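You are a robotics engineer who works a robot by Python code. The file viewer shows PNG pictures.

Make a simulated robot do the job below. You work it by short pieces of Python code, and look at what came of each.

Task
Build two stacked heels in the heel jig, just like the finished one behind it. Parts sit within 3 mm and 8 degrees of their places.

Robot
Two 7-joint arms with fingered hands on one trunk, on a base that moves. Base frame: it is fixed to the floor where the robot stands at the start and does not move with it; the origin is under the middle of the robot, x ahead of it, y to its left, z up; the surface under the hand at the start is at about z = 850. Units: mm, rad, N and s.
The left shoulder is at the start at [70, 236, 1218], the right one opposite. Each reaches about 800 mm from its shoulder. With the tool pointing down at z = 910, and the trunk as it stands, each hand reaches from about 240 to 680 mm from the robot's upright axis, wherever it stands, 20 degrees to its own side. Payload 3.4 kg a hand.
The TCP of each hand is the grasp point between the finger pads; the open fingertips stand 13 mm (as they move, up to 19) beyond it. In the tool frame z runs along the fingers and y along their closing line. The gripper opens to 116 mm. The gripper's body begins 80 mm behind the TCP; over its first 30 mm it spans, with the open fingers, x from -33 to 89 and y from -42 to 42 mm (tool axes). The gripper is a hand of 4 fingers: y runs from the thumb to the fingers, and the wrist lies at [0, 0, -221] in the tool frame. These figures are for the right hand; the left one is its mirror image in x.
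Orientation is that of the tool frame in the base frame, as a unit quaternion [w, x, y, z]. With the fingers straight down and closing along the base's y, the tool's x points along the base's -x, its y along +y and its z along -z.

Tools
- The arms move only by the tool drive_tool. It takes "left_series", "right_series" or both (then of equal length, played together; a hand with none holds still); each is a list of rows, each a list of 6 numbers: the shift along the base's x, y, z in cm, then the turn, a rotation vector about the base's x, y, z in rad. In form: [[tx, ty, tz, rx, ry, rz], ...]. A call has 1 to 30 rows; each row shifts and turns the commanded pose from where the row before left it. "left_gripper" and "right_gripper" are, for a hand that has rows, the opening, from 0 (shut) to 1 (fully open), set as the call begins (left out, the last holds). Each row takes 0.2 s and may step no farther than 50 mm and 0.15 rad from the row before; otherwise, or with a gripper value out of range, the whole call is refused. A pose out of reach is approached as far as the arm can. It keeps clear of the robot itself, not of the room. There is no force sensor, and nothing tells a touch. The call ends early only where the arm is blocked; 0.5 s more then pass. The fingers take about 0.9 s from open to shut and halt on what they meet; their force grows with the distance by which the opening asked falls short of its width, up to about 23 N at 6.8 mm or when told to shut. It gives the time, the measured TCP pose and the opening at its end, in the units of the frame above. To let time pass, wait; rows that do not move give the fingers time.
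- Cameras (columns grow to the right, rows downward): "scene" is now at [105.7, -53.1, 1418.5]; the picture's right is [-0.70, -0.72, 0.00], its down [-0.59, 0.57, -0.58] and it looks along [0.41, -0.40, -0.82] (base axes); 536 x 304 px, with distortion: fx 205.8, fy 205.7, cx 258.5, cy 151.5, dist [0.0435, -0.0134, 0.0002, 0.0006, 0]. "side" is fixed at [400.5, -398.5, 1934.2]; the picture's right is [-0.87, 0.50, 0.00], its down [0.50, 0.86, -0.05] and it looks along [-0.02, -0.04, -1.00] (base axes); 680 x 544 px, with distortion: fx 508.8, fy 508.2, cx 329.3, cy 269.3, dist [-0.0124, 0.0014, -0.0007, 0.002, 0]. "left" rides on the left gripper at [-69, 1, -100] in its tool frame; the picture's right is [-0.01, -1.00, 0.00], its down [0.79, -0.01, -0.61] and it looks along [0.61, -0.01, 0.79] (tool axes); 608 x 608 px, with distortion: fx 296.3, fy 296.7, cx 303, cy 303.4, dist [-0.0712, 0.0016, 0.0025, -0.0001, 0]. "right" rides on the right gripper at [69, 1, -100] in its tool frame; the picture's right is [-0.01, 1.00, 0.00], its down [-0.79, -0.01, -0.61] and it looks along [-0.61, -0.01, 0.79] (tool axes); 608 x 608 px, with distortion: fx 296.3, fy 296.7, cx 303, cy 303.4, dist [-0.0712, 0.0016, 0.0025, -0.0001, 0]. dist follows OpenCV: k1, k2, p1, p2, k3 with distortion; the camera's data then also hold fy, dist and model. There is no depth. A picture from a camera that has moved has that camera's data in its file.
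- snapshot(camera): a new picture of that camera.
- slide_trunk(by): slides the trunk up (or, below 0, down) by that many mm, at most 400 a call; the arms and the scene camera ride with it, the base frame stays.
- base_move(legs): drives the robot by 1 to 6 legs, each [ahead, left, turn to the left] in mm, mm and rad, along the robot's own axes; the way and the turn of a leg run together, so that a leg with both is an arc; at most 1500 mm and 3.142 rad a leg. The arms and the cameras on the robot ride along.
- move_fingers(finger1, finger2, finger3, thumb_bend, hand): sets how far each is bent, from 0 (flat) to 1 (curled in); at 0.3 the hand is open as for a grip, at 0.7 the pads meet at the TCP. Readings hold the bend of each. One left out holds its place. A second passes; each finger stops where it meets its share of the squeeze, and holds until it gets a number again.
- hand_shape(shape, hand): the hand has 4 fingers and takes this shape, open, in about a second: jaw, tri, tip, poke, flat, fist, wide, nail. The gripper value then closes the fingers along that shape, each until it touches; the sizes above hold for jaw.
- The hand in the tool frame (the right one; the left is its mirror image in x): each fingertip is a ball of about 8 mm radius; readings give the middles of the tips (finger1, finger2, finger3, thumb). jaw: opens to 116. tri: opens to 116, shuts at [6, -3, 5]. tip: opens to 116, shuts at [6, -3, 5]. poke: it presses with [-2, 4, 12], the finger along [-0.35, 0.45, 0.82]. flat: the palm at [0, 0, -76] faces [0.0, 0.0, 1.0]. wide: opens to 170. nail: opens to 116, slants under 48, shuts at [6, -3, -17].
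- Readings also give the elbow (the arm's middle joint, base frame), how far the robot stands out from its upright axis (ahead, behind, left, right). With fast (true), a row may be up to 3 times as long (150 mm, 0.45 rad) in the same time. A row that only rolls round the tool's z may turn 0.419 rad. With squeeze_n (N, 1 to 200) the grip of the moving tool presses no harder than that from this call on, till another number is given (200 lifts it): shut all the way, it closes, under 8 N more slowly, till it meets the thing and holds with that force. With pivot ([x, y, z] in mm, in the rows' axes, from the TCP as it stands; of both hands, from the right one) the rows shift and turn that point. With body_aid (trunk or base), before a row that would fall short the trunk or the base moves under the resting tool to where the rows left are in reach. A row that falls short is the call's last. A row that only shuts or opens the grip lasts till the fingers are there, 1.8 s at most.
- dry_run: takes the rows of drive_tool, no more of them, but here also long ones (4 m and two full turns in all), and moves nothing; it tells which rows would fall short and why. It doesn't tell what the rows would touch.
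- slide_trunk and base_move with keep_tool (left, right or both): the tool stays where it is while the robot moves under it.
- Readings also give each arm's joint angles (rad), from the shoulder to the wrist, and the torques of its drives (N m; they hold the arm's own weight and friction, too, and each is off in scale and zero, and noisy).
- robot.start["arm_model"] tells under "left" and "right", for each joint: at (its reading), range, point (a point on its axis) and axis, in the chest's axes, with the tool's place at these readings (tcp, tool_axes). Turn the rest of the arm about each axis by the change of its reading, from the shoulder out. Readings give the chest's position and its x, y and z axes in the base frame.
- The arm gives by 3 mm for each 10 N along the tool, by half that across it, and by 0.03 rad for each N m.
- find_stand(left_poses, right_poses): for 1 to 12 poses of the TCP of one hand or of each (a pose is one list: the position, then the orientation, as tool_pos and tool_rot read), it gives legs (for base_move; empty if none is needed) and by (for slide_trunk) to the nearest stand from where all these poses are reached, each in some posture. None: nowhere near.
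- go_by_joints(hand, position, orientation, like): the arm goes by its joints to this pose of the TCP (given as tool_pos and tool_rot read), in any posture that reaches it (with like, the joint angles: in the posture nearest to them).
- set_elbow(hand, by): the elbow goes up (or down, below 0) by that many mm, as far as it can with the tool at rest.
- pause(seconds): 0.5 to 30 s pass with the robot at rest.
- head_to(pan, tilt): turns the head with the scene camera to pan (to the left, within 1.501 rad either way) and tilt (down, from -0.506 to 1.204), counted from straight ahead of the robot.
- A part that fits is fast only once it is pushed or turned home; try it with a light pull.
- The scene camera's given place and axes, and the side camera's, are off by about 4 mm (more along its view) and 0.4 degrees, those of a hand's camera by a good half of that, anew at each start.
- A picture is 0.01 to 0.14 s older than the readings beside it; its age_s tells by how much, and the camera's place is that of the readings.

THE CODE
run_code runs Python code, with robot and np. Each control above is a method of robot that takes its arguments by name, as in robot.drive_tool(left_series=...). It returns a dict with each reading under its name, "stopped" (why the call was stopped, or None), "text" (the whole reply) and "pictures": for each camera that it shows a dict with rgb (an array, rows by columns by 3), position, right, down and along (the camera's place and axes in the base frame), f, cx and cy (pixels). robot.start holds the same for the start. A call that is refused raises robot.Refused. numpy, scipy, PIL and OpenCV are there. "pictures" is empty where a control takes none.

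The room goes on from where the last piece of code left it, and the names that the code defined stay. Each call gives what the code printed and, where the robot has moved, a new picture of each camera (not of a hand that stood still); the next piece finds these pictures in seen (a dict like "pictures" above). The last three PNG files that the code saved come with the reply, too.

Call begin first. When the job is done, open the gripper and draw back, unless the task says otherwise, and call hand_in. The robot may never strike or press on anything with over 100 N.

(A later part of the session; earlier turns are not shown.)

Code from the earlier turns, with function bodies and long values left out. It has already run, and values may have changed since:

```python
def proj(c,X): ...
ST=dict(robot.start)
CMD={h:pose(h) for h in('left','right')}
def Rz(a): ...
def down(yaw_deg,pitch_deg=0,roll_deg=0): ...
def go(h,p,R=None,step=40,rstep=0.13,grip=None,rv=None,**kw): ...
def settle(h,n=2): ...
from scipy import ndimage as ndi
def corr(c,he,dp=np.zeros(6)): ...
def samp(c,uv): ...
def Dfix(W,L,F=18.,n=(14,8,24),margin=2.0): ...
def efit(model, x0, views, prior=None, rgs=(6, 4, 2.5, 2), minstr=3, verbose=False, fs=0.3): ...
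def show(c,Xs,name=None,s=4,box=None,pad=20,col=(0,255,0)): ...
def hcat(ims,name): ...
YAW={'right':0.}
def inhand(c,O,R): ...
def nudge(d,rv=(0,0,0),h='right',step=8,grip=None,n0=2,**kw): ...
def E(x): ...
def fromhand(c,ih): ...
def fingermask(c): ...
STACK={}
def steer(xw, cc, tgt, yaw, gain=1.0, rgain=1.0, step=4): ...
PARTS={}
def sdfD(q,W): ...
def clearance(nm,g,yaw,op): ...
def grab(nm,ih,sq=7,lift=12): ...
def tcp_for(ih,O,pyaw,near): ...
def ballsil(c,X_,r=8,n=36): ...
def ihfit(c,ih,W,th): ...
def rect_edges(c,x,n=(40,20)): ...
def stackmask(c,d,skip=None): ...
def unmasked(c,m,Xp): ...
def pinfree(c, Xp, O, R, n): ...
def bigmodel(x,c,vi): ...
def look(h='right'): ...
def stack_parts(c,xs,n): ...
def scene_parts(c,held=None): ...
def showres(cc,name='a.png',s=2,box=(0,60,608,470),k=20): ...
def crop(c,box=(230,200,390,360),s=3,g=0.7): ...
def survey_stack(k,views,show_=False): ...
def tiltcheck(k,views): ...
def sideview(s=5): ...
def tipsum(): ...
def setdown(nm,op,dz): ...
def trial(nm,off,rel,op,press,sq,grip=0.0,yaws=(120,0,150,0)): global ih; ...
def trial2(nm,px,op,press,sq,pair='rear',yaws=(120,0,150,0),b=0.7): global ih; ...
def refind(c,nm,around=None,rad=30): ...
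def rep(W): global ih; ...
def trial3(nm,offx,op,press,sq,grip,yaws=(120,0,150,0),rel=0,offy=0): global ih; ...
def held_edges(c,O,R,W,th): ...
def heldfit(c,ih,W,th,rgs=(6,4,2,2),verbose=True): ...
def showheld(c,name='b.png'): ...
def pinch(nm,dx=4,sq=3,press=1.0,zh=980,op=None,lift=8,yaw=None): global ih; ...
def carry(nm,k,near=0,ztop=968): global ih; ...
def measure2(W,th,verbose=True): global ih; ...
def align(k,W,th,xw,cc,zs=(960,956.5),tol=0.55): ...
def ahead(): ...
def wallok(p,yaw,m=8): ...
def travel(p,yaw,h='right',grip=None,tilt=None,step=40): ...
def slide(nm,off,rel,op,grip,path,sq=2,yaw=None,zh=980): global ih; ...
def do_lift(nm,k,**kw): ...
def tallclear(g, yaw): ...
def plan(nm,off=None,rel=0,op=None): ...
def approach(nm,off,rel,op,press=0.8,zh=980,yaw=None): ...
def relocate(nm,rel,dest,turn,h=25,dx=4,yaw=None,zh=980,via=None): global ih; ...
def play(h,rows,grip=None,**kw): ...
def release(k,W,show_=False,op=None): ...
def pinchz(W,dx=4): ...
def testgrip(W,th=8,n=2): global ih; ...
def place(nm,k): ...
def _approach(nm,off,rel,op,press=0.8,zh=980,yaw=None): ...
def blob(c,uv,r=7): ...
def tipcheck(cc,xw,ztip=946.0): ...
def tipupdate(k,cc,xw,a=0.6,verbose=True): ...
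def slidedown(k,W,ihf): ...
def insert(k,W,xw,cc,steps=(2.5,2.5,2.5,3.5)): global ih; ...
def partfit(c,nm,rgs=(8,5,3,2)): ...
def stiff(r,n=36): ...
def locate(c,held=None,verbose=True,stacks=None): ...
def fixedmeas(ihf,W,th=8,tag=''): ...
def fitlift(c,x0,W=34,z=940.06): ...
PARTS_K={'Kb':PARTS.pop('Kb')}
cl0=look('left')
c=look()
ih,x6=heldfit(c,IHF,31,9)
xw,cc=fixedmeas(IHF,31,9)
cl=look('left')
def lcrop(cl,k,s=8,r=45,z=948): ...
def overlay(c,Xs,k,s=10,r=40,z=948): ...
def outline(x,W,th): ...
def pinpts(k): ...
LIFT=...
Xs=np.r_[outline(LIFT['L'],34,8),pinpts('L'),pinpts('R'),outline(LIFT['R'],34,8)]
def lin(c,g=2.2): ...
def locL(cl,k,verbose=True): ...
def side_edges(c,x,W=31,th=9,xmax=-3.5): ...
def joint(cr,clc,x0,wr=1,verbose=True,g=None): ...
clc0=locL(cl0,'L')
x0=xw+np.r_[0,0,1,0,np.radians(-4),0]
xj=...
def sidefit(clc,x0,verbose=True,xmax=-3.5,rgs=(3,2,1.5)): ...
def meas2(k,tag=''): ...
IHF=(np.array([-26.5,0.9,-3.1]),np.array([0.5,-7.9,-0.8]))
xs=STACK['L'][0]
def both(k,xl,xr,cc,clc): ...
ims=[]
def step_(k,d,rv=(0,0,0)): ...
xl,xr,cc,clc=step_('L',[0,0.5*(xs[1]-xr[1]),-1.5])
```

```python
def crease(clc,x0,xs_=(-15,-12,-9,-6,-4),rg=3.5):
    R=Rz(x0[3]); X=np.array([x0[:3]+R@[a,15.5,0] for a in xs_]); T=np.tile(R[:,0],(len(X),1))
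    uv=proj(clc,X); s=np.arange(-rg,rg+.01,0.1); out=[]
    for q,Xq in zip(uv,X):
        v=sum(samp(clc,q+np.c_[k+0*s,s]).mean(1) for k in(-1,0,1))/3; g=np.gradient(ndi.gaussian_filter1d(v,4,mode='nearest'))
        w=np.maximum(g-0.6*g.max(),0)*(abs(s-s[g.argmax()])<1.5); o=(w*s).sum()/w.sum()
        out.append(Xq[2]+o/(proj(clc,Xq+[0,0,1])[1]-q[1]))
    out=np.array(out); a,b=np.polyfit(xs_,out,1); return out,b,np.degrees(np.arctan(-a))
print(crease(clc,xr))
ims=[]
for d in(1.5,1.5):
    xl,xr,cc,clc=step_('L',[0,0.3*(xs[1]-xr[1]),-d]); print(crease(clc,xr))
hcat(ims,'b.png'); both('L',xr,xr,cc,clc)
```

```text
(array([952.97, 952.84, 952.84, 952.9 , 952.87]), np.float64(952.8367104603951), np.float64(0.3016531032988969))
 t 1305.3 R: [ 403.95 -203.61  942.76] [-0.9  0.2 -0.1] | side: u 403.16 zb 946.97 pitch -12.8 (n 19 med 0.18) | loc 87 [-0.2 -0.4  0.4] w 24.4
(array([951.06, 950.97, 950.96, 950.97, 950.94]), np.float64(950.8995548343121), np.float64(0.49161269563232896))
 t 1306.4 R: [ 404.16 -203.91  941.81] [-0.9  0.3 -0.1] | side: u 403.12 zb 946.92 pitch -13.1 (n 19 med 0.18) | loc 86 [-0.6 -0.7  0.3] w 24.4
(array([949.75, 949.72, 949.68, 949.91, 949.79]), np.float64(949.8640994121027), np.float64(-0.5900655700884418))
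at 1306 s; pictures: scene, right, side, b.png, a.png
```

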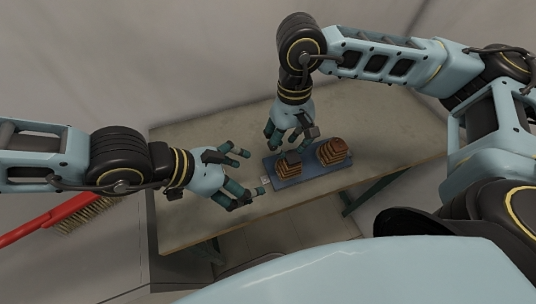

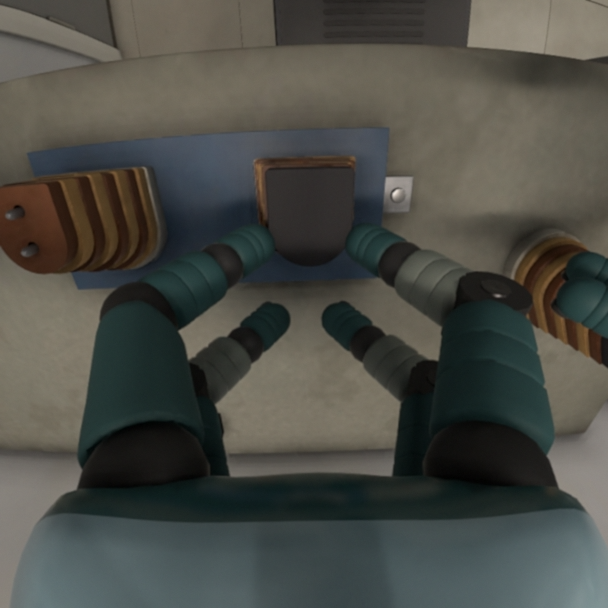

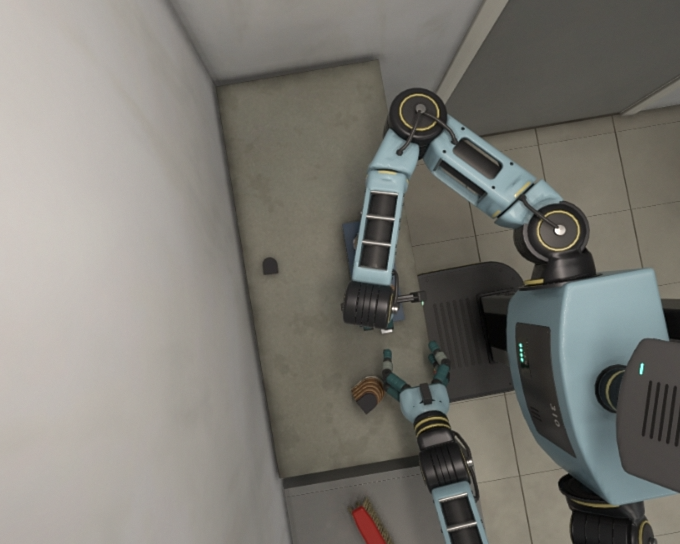

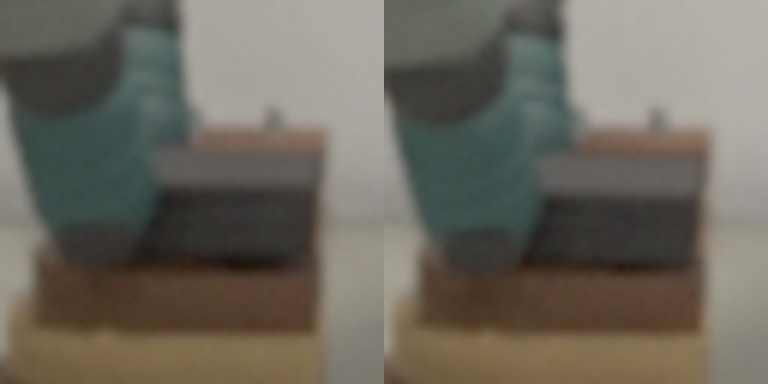

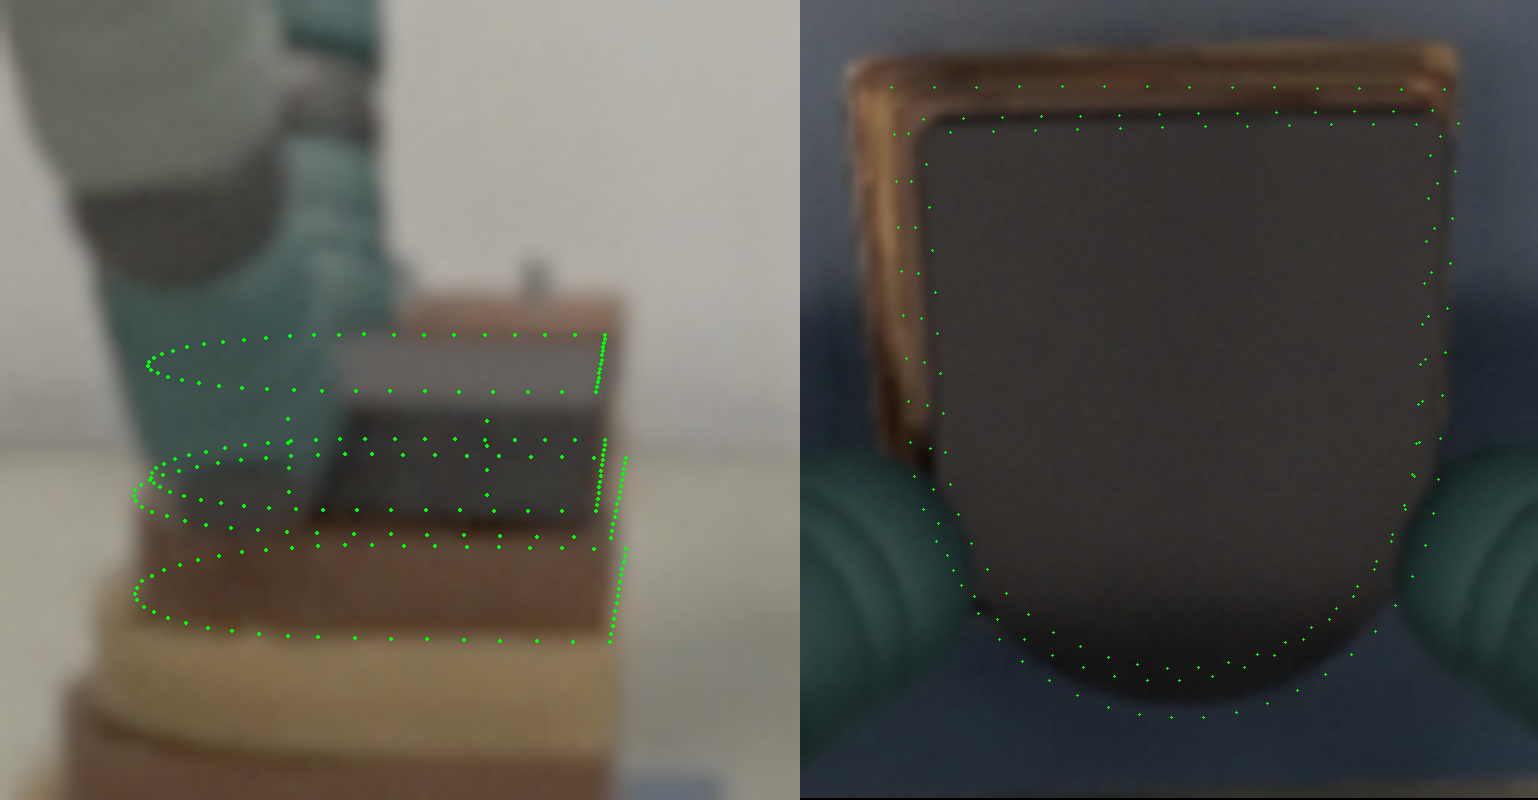

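```python
ims=[]
xl,xr,cc,clc=step_('L',[-0.4,-0.3,-0.7]); print(crease(clc,xr))
play('right',[[0]*6],grip=44/116); settle('right',2)
nudge([0,0,12],step=4,n0=0); nudge([0,0,22],step=11,n0=3)
cl=look('left'); clc=locL(cl,'L'); ims.append(lcrop(clc,'L',s=6,r=32))
xK=np.r_[xs[:2],949.06,xs[3],0,0]; print(crease(clc,xK,xs_=(-15,-12,-9,-6,-3,0,2)))
c=look(); cc=locate(c)
hcat(ims,'b.png'); both('L',xK,xK,cc,clc)
```

```text
t 1307.3 R: [ 403.31 -204.85  940.73] [-0.9  0.3 -0.1] | side: u 402.24 zb 940.02 pitch 0.9 (n 30 med 0.21) | loc 85 [-0.3  0.1  0.6] w 24.4
(array([949.09, 949.07, 949.03, 949.04, 949.  ]), np.float64(948.9801174731363), np.float64(0.40918160713866514))
locL [0.13 0.45] n 39 0.79
(array([949.25, 949.29, 949.38, 949.19, 949.25, 949.24, 949.23]), np.float64(949.2384953195246), np.float64(0.2069228959276098))
loc [-0.3  -0.06  0.42] [-0.02 -0.    0.05] n 96 med 0.12 inl 0.94
at 1311 s; pictures: scene, right, side, b.png, a.png
```

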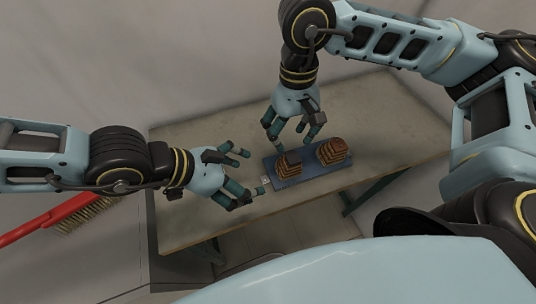

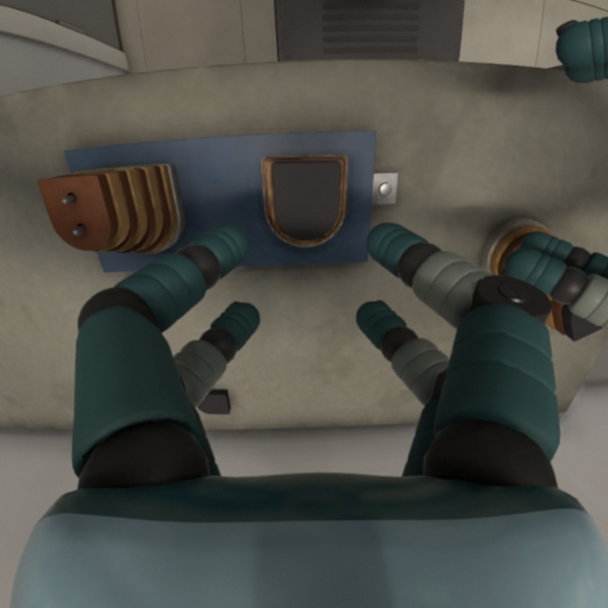

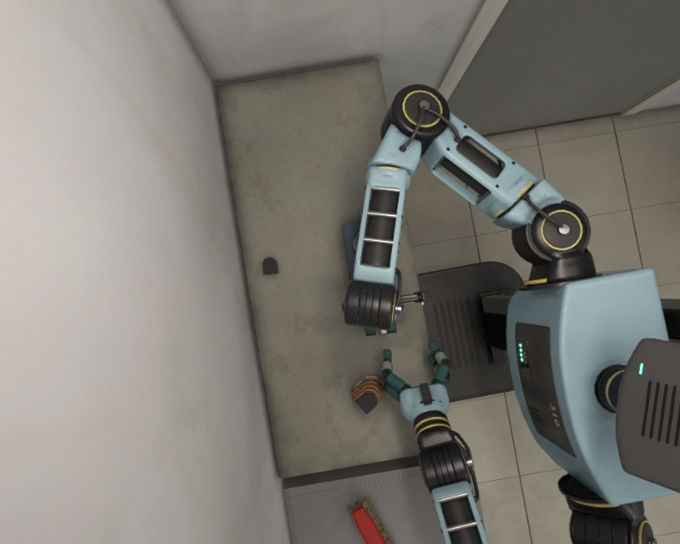

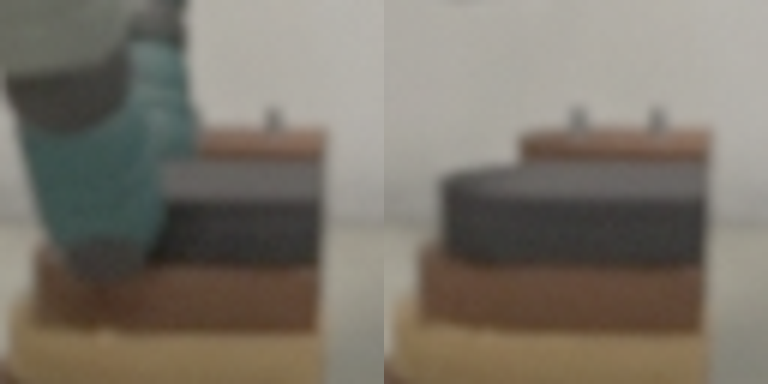

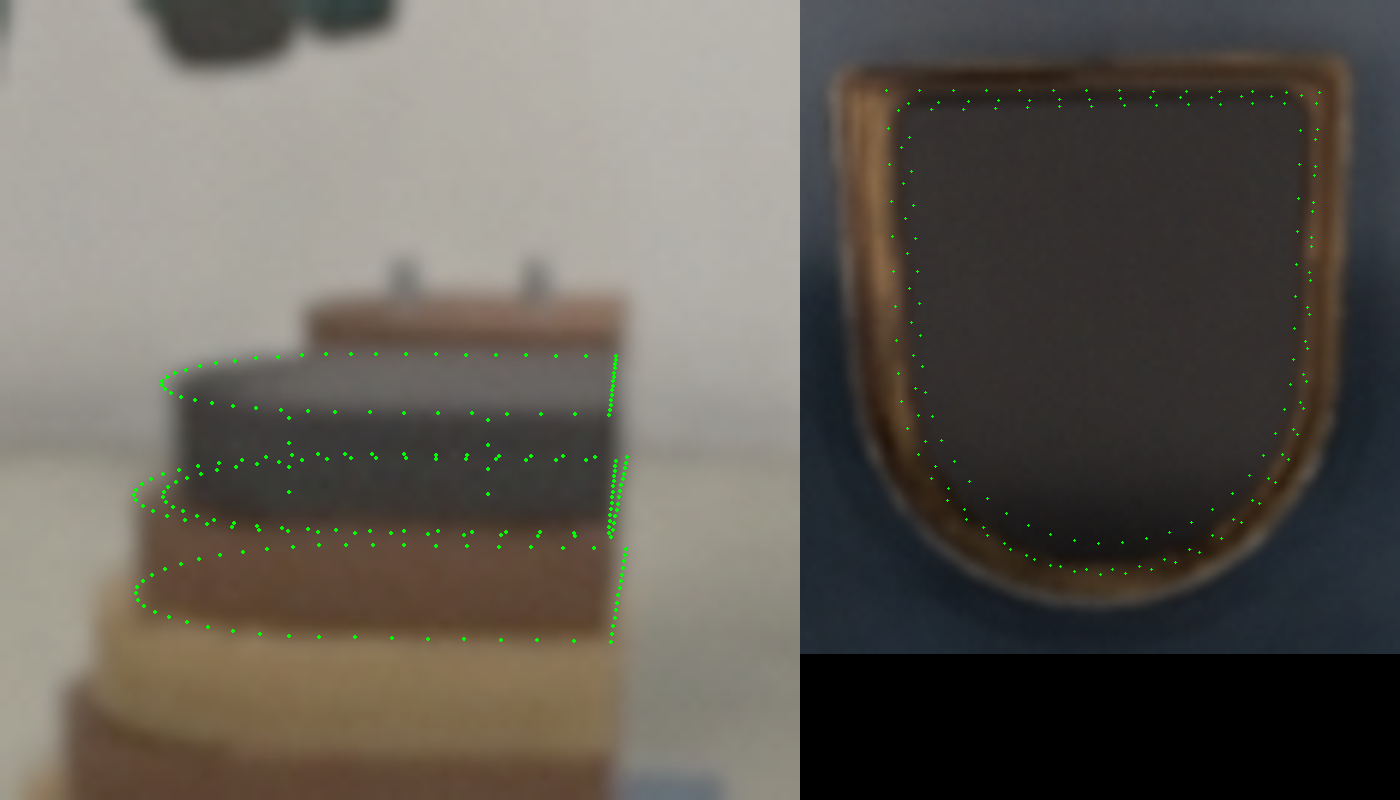

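```python
travel([470,-250,1000],0,step=30)
slide('Ka',(0,-19),90,44,25,[(590,-318,0),(570,-330,45),(560,-345,90)],zh=990)
print(PARTS); plan('Ka')
```

```text
Ka yaw -2 clear {'Ka': 4.0}
 hover [-0.77  0.22] -0.3 n 36 inl 1.00
 ih [19.25 -0.12 -3.75] [-90.05  -0.05   1.49] tcp z 864.0 n 48 inl 1.00
w 30.8 front 26.1 rear 32.6 z [4.1 4.4 3.8 3.7]
in hand [18.91  0.6  -3.64] [-90.03  -0.3    1.87] world [ 630.36 -313.91  860.06] [-92.2   -0.26   0.35] n 52 med 0.09 inl 1.00
in hand [18.87  0.63 -3.56] [-90.31  -0.69   1.39] world [ 590.77 -318.08  861.02] [-92.62  -0.56   1.14] n 51 med 0.06 inl 1.00
w 30.8 front 26.1 rear 32.6 z [4.1 4.4 3.8 3.7]
in hand [18.99  0.53 -3.74] [-90.06  -0.15   1.16] world [ 570.15 -331.15  861.09] [-47.31   0.01   0.96] n 50 med 0.07 inl 0.98
w 30.8 front 26.1 rear 32.6 z [4.1 4.4 3.8 3.7]
in hand [19.23  0.4  -4.06] [-89.25   0.76   0.74] world [ 561.05 -345.28  859.59] [-1.57  0.78  0.47] n 50 med 0.06 inl 1.00
w 30.8 front 26.1 rear 32.6 z [4.1 4.4 3.8 3.7]
refind Ka [ 561.09 -345.76] -2.7 n 50 inl 1.00
{'Ka': {'x': array([ 561.09, -345.76,   -0.05]), 'W': 31, 'th': 9.0, 'bad': True}}
Ka [ 561. -346.] yaw -3 tcp [ 587. -347.] {'Ka': 4.3} wall (np.float64(47.5), np.float64(312.7)) {}
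at 1334 s; pictures: scene, right, side
```

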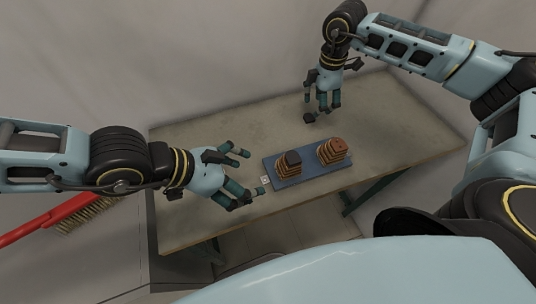

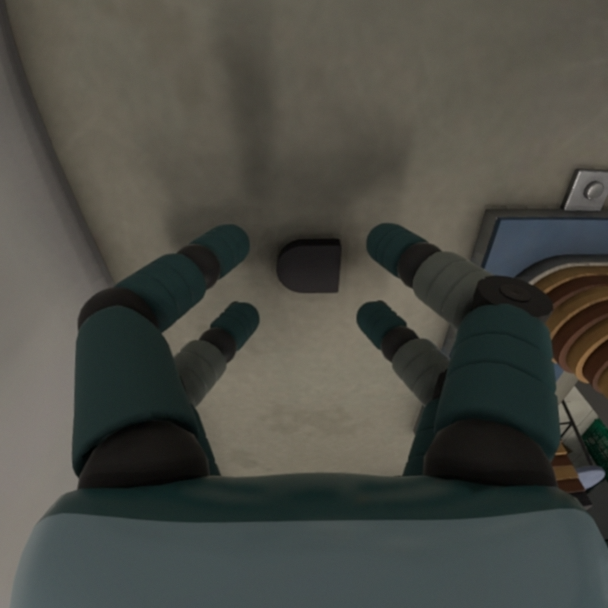

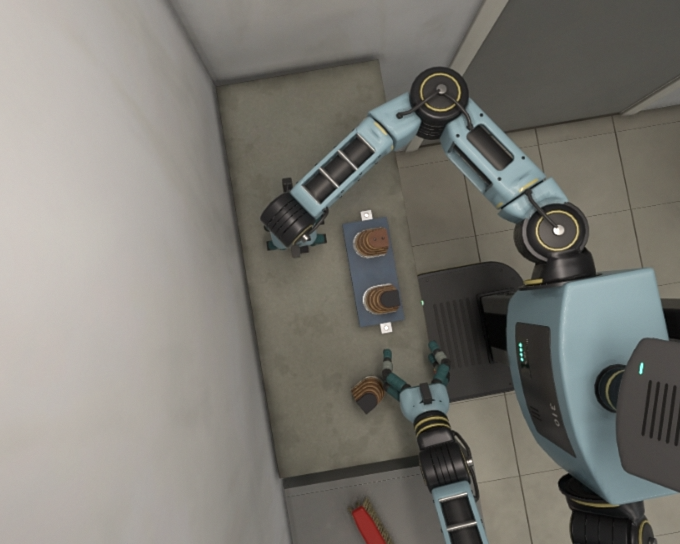

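```python
c,x6=pinch('Ka',press=1.2,sq=2.5,lift=8,zh=960)
testgrip(31,9,1)
p=CMD['right'][0].copy()
travel([p[0],p[1],985],YAW['right'],step=20); settle('right'); c=look(); ih,x6=heldfit(c,ih,31,9); print(tipsum()); _=heldfit(lin(c),ih,31,9)
PARTS_K['Ka']=PARTS.pop('Ka')
```

```text
Ka yaw -3 clear {'Ka': 4.3}
 hover [ 0.8  -0.44] 0.2 n 40 inl 1.00
 ih [-25.41   0.16  -2.68] [0.13 1.45 0.14] tcp z 864.1 n 38 inl 1.00
in hand [-26.36   1.87  -3.09] [ 0.6   2.03 -0.28] world [ 561.36 -344.25  860.85] [-2.01  0.54 -0.69] n 55 med 0.07 inl 1.00
w 23.2 front 26.3 rear 17.8 z [3.7 4.1 3.5 5.2]
in hand [-26.35   1.76  -3.53] [0.7  0.43 0.69] world [ 560.67 -344.29  867.23] [-1.8  -1.12  0.46] n 54 med 0.06 inl 1.00
w 22.8 front 26.3 rear 17.8 z [3.7 4.1 3.5 5.2]
pinch level -3.57
in hand [-26.39   1.74  -3.59] [0.85 0.27 0.95] world [ 561.52 -343.66  867.42] [-1.74 -1.32  0.92] n 54 med 0.05 inl 1.00
pinch level -3.62
in hand [-26.39   1.75  -4.13] [ 0.9  -0.79  1.01] world [ 561.89 -345.35  980.99] [-1.67 -0.55  0.72] n 55 med 0.06 inl 1.00
w 22.8 front 26.3 rear 17.8 z [3.7 4.1 3.5 5.2]
in hand [-26.71   1.73  -3.38] [ 0.91 -1.27  0.96] world [ 561.58 -345.35  981.74] [-1.66 -1.02  0.68] n 55 med 0.06 inl 1.00
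at 1352 s; pictures: scene, right, side
```

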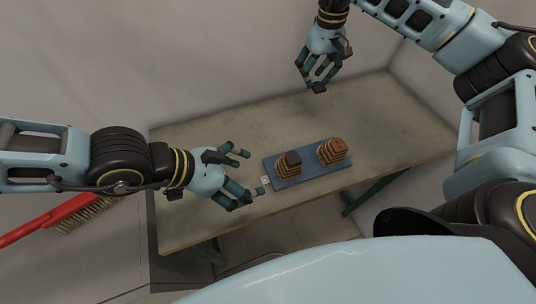

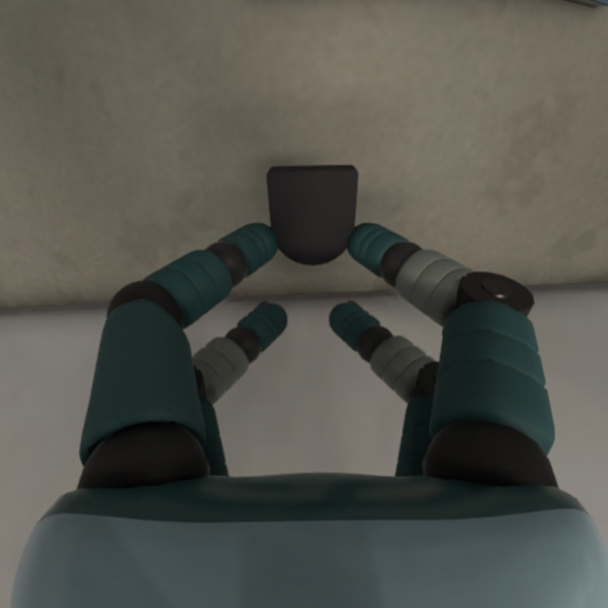

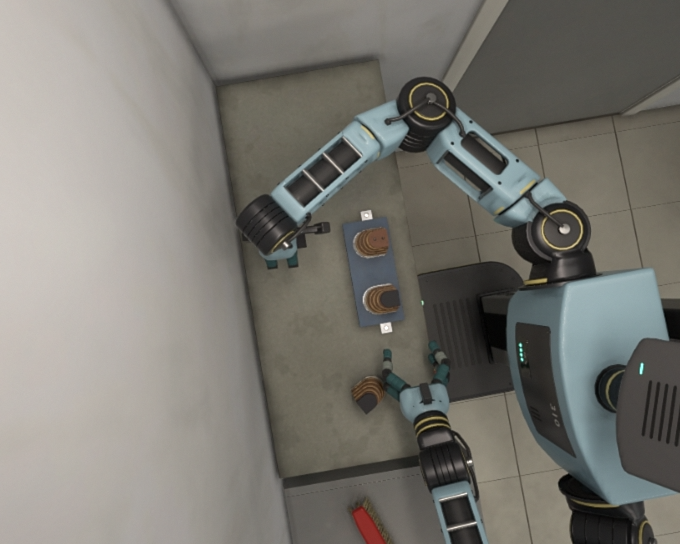

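```python
go('left',[386,-88,1005],down(90,45),step=15)
go('left',[385.5,-185,1005],down(90,45),step=20); go('left',[385.5,-185,993],down(90,45),step=6); settle('left',3)
cl0=look('left'); clc0=locL(cl0,'R'); print(cl0['position'])
xs=STACK['R'][0]
c=look(); ih,x6=heldfit(lin(c),ih,31,9); IHF=(ih[0]+[0.1,0,0.3],ih[1]+[0,-1.5,0])
p,y,tl=tcp_for(IHF,[xs[0],xs[1],966],xs[3],0)
travel([p[0]+70,p[1],985],y,step=25,tilt=tl); settle('right'); c=look(); ih,x6=heldfit(lin(c),ih,31,9); IHF=(ih[0]+[0.1,0,0.3],ih[1]+[0,-1.5,0])
p,y,tl=tcp_for(IHF,[xs[0],xs[1],966],xs[3],0)
travel([p[0],p[1],985],y,step=20,tilt=tl); travel(p,y,step=6,tilt=tl); settle('right',3)
xl,xr,cc,clc=meas2('R'); print(crease(clc,xr))
both('R',xl,xr,cc,clc); overlay(clc0,np.r_[outline(LIFT['R'],34,8),pinpts('R')],'R').save('b.png')
```

```text
locL [-0.17  1.27] n 39 1.00
[ 384.77  -64.61 1016.28]
in hand [-26.78   1.73  -3.44] [ 0.84 -1.76  0.7 ] world [ 561.18 -345.2   981.49] [-1.73 -1.52  0.42] n 55 med 0.06 inl 1.00
in hand [-26.72   1.75  -3.45] [ 0.9  -1.48  0.83] world [ 473.13 -324.84  982.71] [-1.12  1.93 -0.11] n 55 med 0.07 inl 1.00
 t 1362.2 R: [ 403.22 -323.71  958.15] [-1.1  0.1 -0.1] | side: u 402.10 zb 958.30 pitch 0.3 (n 30 med 0.03) | loc 30 [ 0.2  0.2 -0.3] w 22.7
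(array([967.12, 967.12, 966.99, 967.06, 967.06]), np.float64(967.0128135861312), np.float64(0.3560804341317768))
at 1362 s; pictures: scene, right, left, side, a.png, b.png
```

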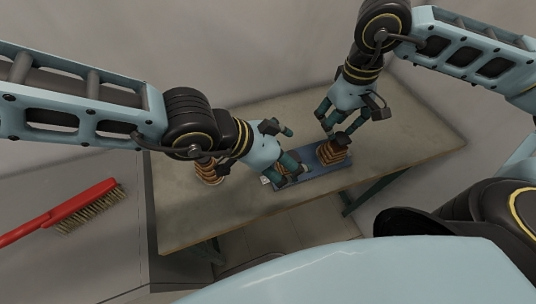

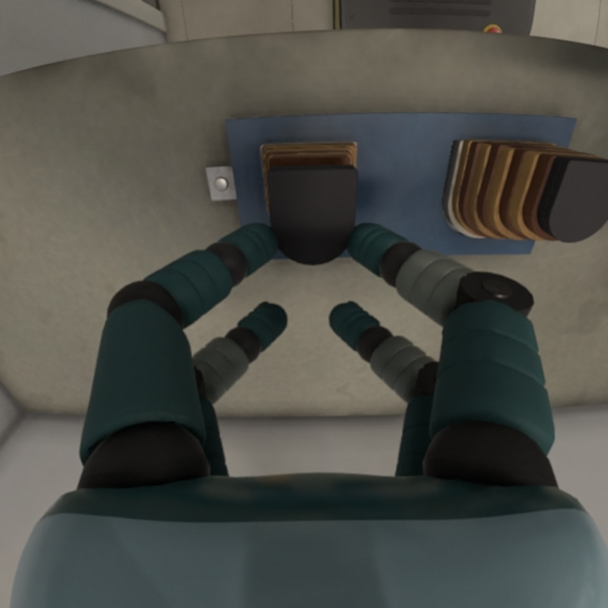

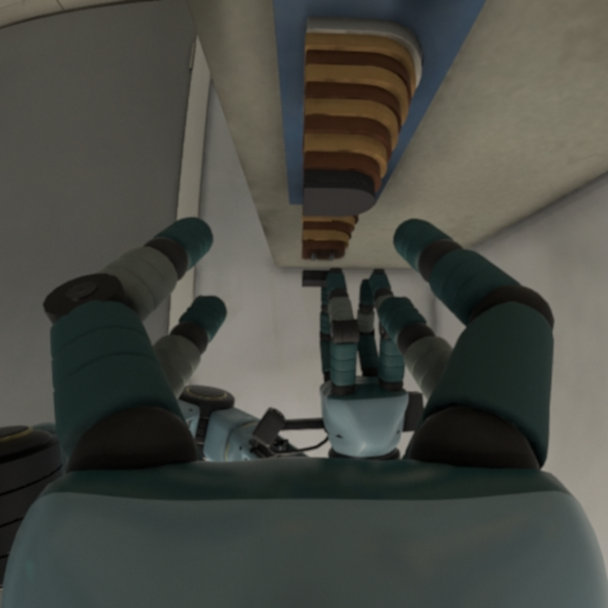

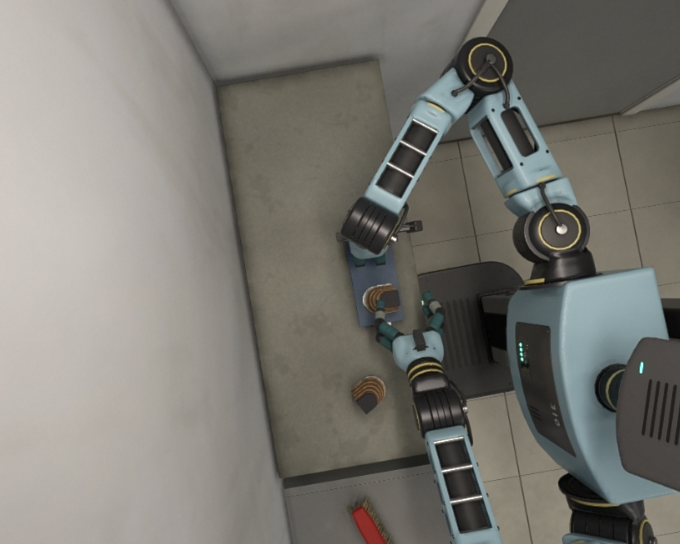

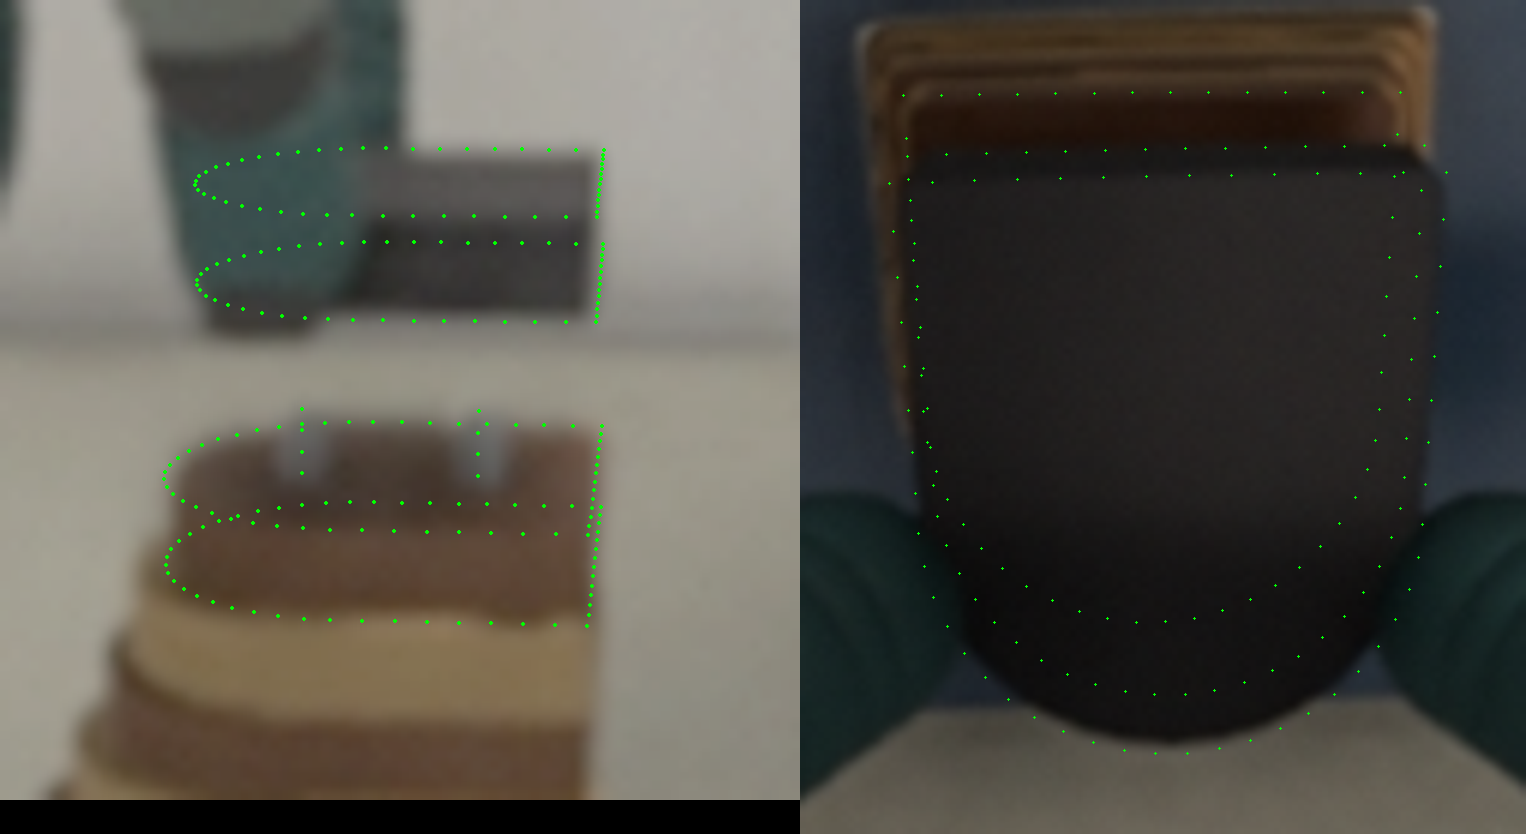

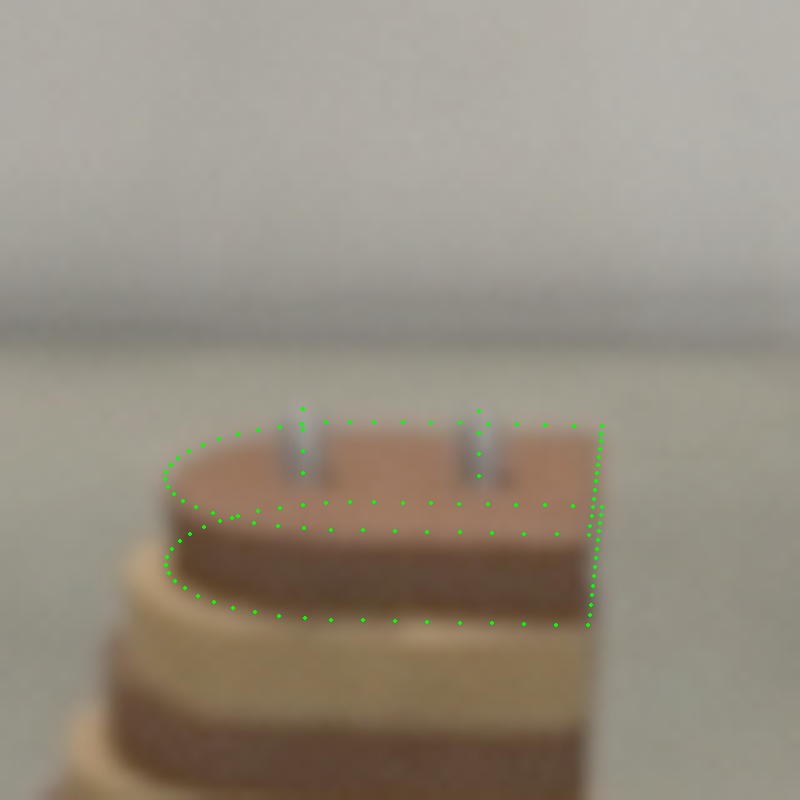

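```python
tg=np.array([403.15,-324.7])
ims=[]
for z in(961,957.5):
    steer(xr,cc,[tg[0],tg[1],z],xs[3],gain=0.7,rgain=0.5,step=3); xl,xr,cc,clc=meas2('R'); print(crease(clc,xr)[1:])
for i in range(3):
    e=tg-xr[:2]
    if np.hypot(*e)<0.5: break
    xl,xr,cc,clc=step_('R',np.r_[0.5*e,-0.3]); print(crease(clc,xr)[1:])
both('R',xl,xr,cc,clc)
```

```text
t 1363.4 R: [ 403.24 -324.07  951.71] [-1.1  0.1 -0.2] | side: u 401.92 zb 951.94 pitch 0.3 (n 30 med 0.03) | loc 31 [ 0.7 -0.2  0.5] w 22.7
(np.float64(960.9388321591574), np.float64(-0.27630040565756836))
 t 1364.2 R: [ 403.27 -325.52  949.07] [-0.6  0.1 -0.1] | side: u 402.01 zb 949.57 pitch 0.1 (n 28 med 0.03) | loc 30 [-0.4 -0.5 -0.2] w 22.7
(np.float64(958.3016519047325), np.float64(0.36786433411939845))
 t 1365.1 R: [ 403.18 -325.52  949.05] [-0.6  0.1 -0.1] | side: u 401.93 zb 949.42 pitch 0.3 (n 26 med 0.03) | loc 31 [-0.4 -0.5 -0.1] w 22.7
(np.float64(958.0953875509559), np.float64(0.7742437533076034))
 t 1366.0 R: [ 403.27 -324.47  948.93] [-0.6  0.2 -0.1] | side: u 401.94 zb 949.28 pitch 0.5 (n 21 med 0.03) | loc 31 [ 0.2 -0.1 -0.6] w 22.7
(np.float64(957.9646774537802), np.float64(1.1716873538942854))
at 1366 s; pictures: scene, right, side, a.png
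```

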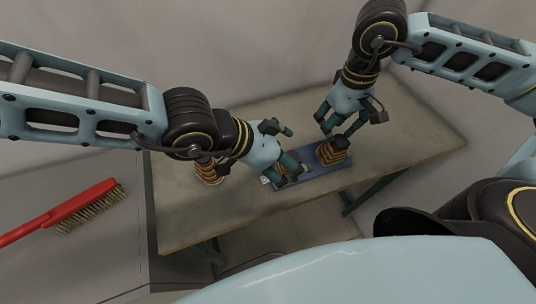

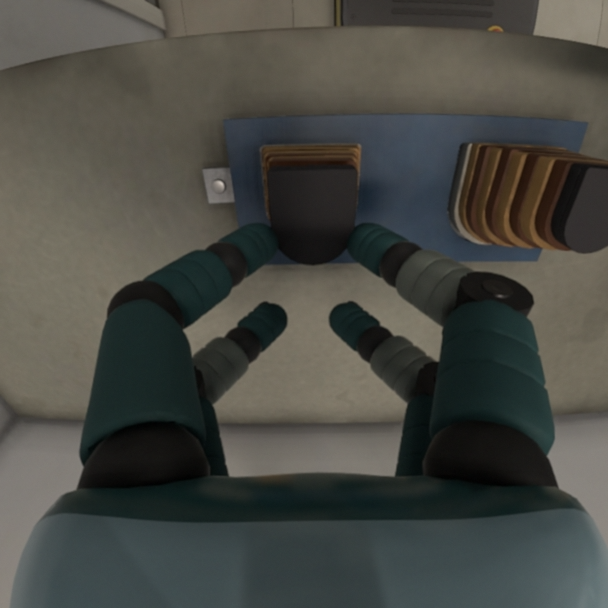

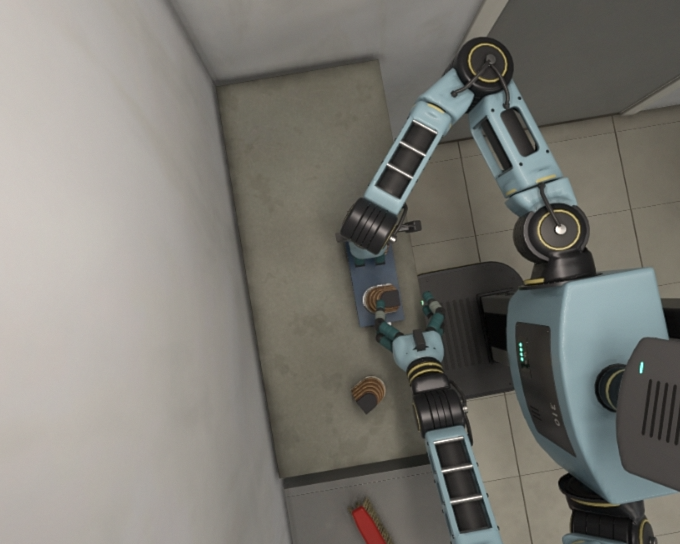

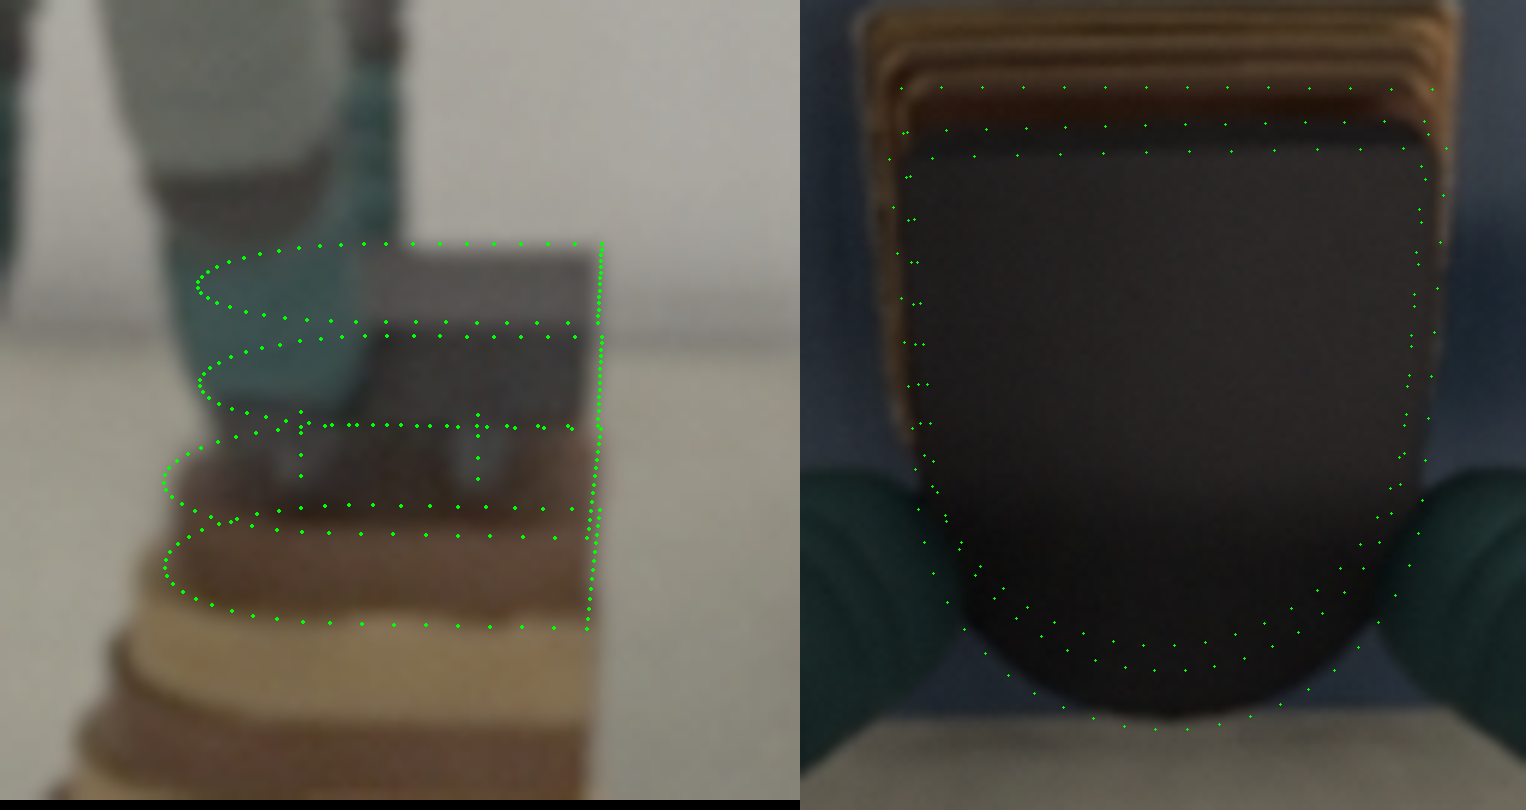

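```python
ims=[]
for d in(1.7,1.5,1.5,1.5,1.5):
    e=tg-xr[:2]
    xl,xr,cc,clc=step_('R',np.r_[0.35*e,-d]); o,z,pt=crease(clc,xr); print('  crease z %.2f pitch %.1f'%(o.mean(),pt))
    if abs(pt)>4 or o.mean()-xr[2]>1.2: print('stalled?'); break
hcat(ims,'b.png'); both('R',xr,xr,cc,clc)
```

```text
t 1367.1 R: [ 403.82 -324.08  946.92] [-0.6  0.1 -0.1] | side: u 402.59 zb 947.45 pitch 0.2 (n 20 med 0.04) | loc 31 [-0.3 -0.  -0. ] w 22.7
  crease z 956.26 pitch 0.8
 t 1368.2 R: [ 402.69 -324.69  944.9 ] [-0.6  0.1 -0. ] | side: u 401.60 zb 945.33 pitch -0.0 (n 22 med 0.03) | loc 33 [ 0.1  0.1 -0.1] w 22.7
  crease z 954.23 pitch -0.0
 t 1369.3 R: [ 403.2  -324.32  944.12] [-0.6  0.1 -0.1] | side: u 401.77 zb 944.60 pitch -0.0 (n 19 med 0.01) | loc 33 [ 0.   0.8 -0.4] w 22.7
  crease z 953.35 pitch -0.1
 t 1370.4 R: [ 402.8  -324.41  942.36] [-0.6  0.1 -0.1] | side: u 401.83 zb 942.92 pitch -2.6 (n 22 med 0.03) | loc 36 [0.  1.1 0.4] w 22.7
  crease z 951.23 pitch -2.6
 t 1371.5 R: [ 402.84 -325.05  941.58] [-0.6  0.1 -0.1] | side: u 401.71 zb 941.68 pitch -0.4 (n 30 med 0.06) | loc 36 [ 0.4  0.7 -0.3] w 22.7
  crease z 950.43 pitch -0.7
at 1372 s; pictures: scene, right, side, b.png, a.png
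```

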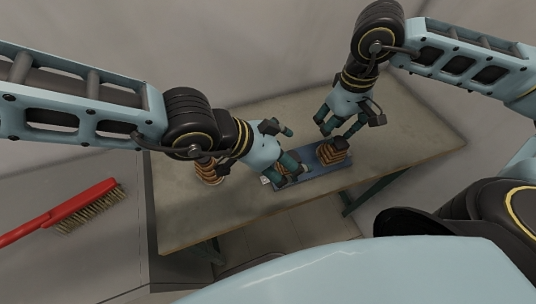

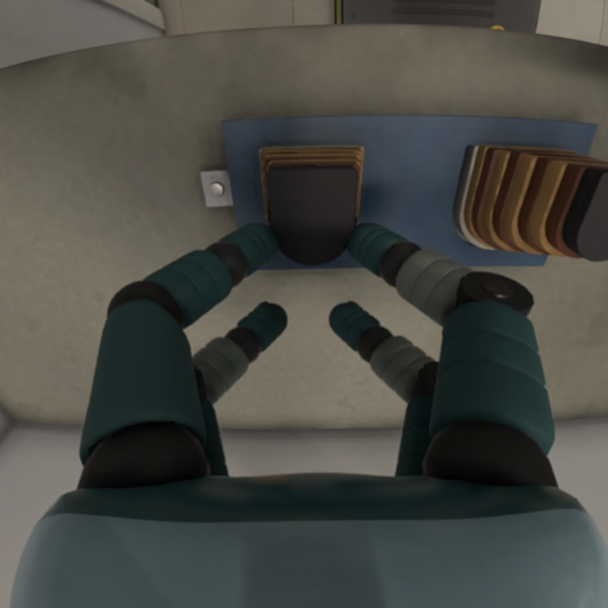

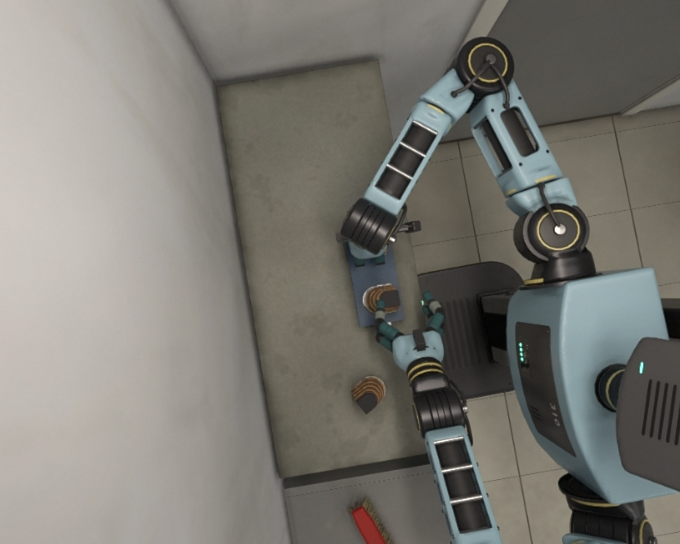

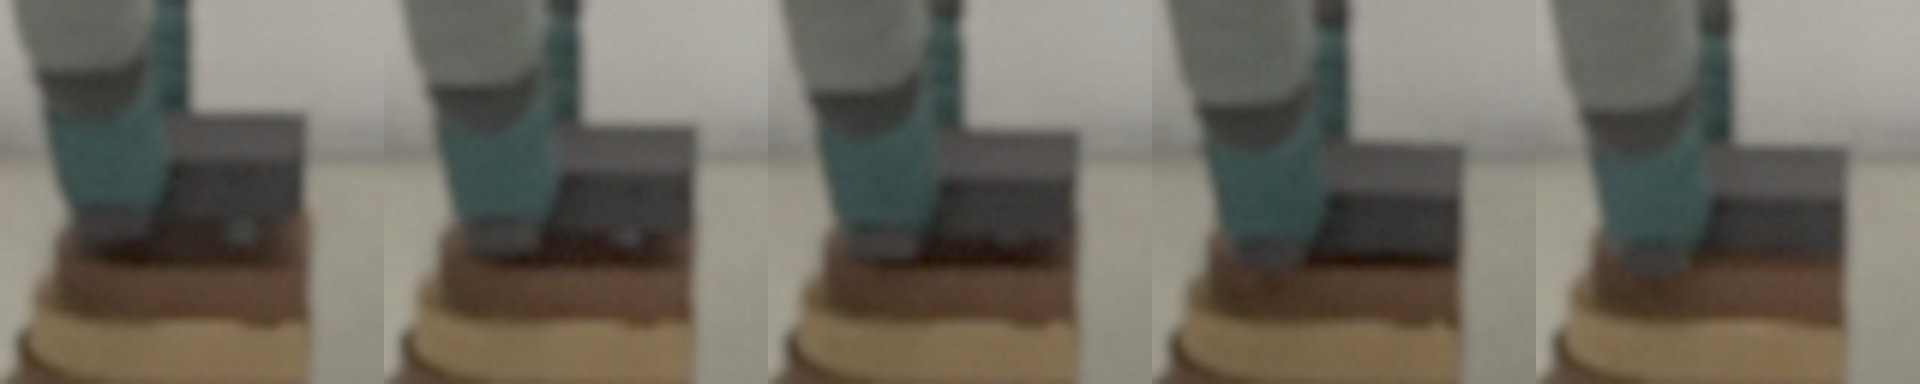

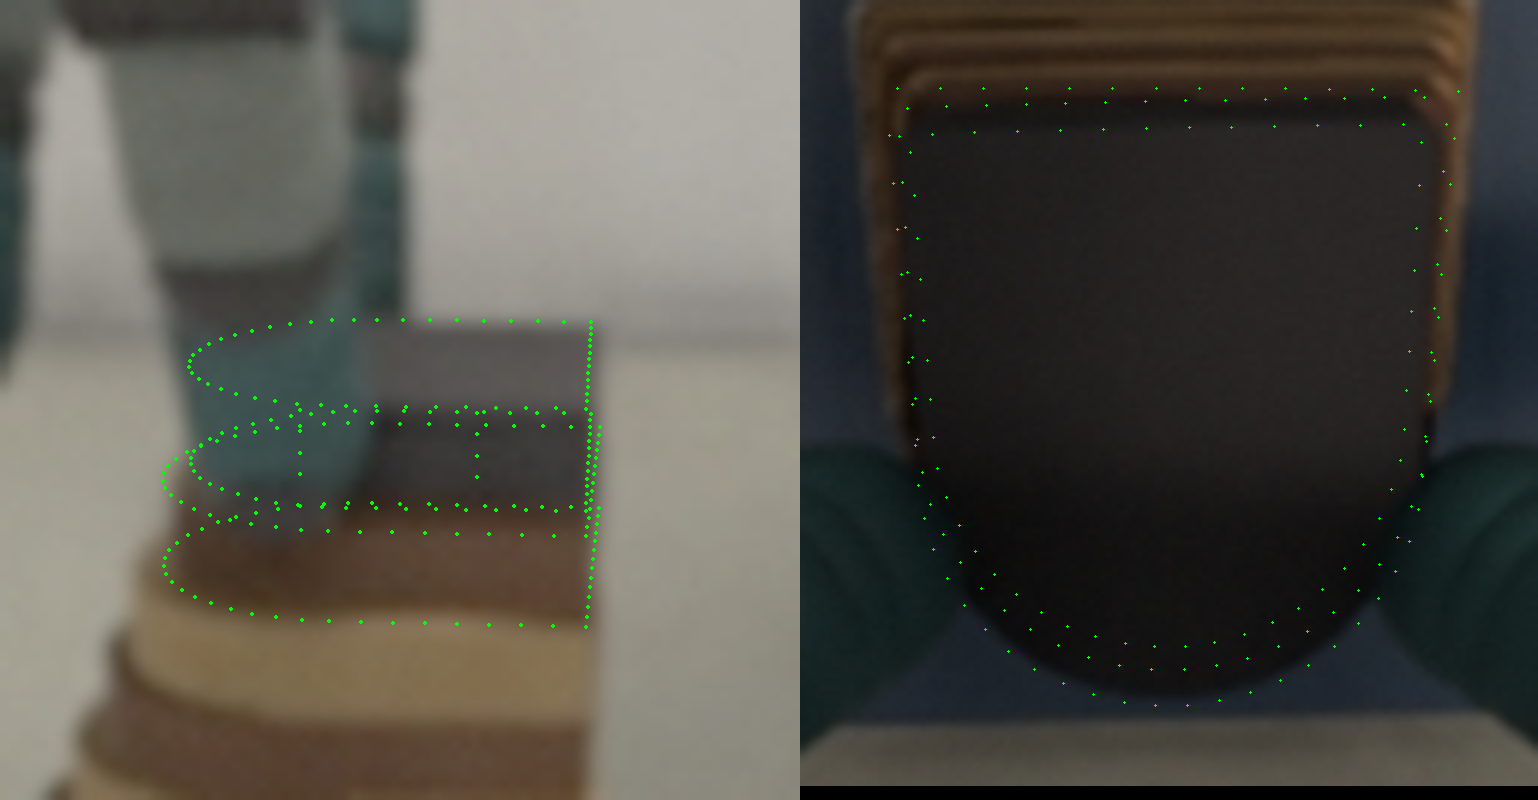

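```python
ims=[]
xl,xr,cc,clc=step_('R',[0.1,0.2,-0.8]); print(crease(clc,xr))
play('right',[[0]*6],grip=44/116); settle('right',2)
nudge([0,0,12],step=4,n0=0); nudge([0,0,22],step=11,n0=3)
cl=look('left'); clc=locL(cl,'R'); ims.append(lcrop(clc,'R',s=6,r=32))
xK=np.r_[xs[:2],949.06,xs[3],0,0]; print(crease(clc,xK,xs_=(-15,-12,-9,-6,-3,0,2)))
c=look(); cc=locate(c)
hcat(ims,'b.png'); both('R',xK,xK,cc,clc)
```

```text
t 1372.4 R: [ 403.42 -324.63  939.94] [-0.6  0.2 -0.1] | side: u 401.70 zb 939.89 pitch 0.4 (n 30 med 0.15) | loc 36 [ 0.1 -0.2 -0.6] w 22.7
(array([949.74, 949.64, 949.52, 949.52, 949.6 ]), np.float64(949.4680834870087), np.float64(0.8424883159740142))
locL [-0.46  1.2 ] n 39 0.69
(array([949.46, 949.38, 949.27, 949.23, 949.19, 949.08, 949.52]), np.float64(949.2567447830411), np.float64(0.43117420160149184))
loc [-0.12  0.54 -0.25] [ 0.01 -0.    0.  ] n 48 med 0.07 inl 1.00
at 1376 s; pictures: scene, right, side, b.png, a.png
```

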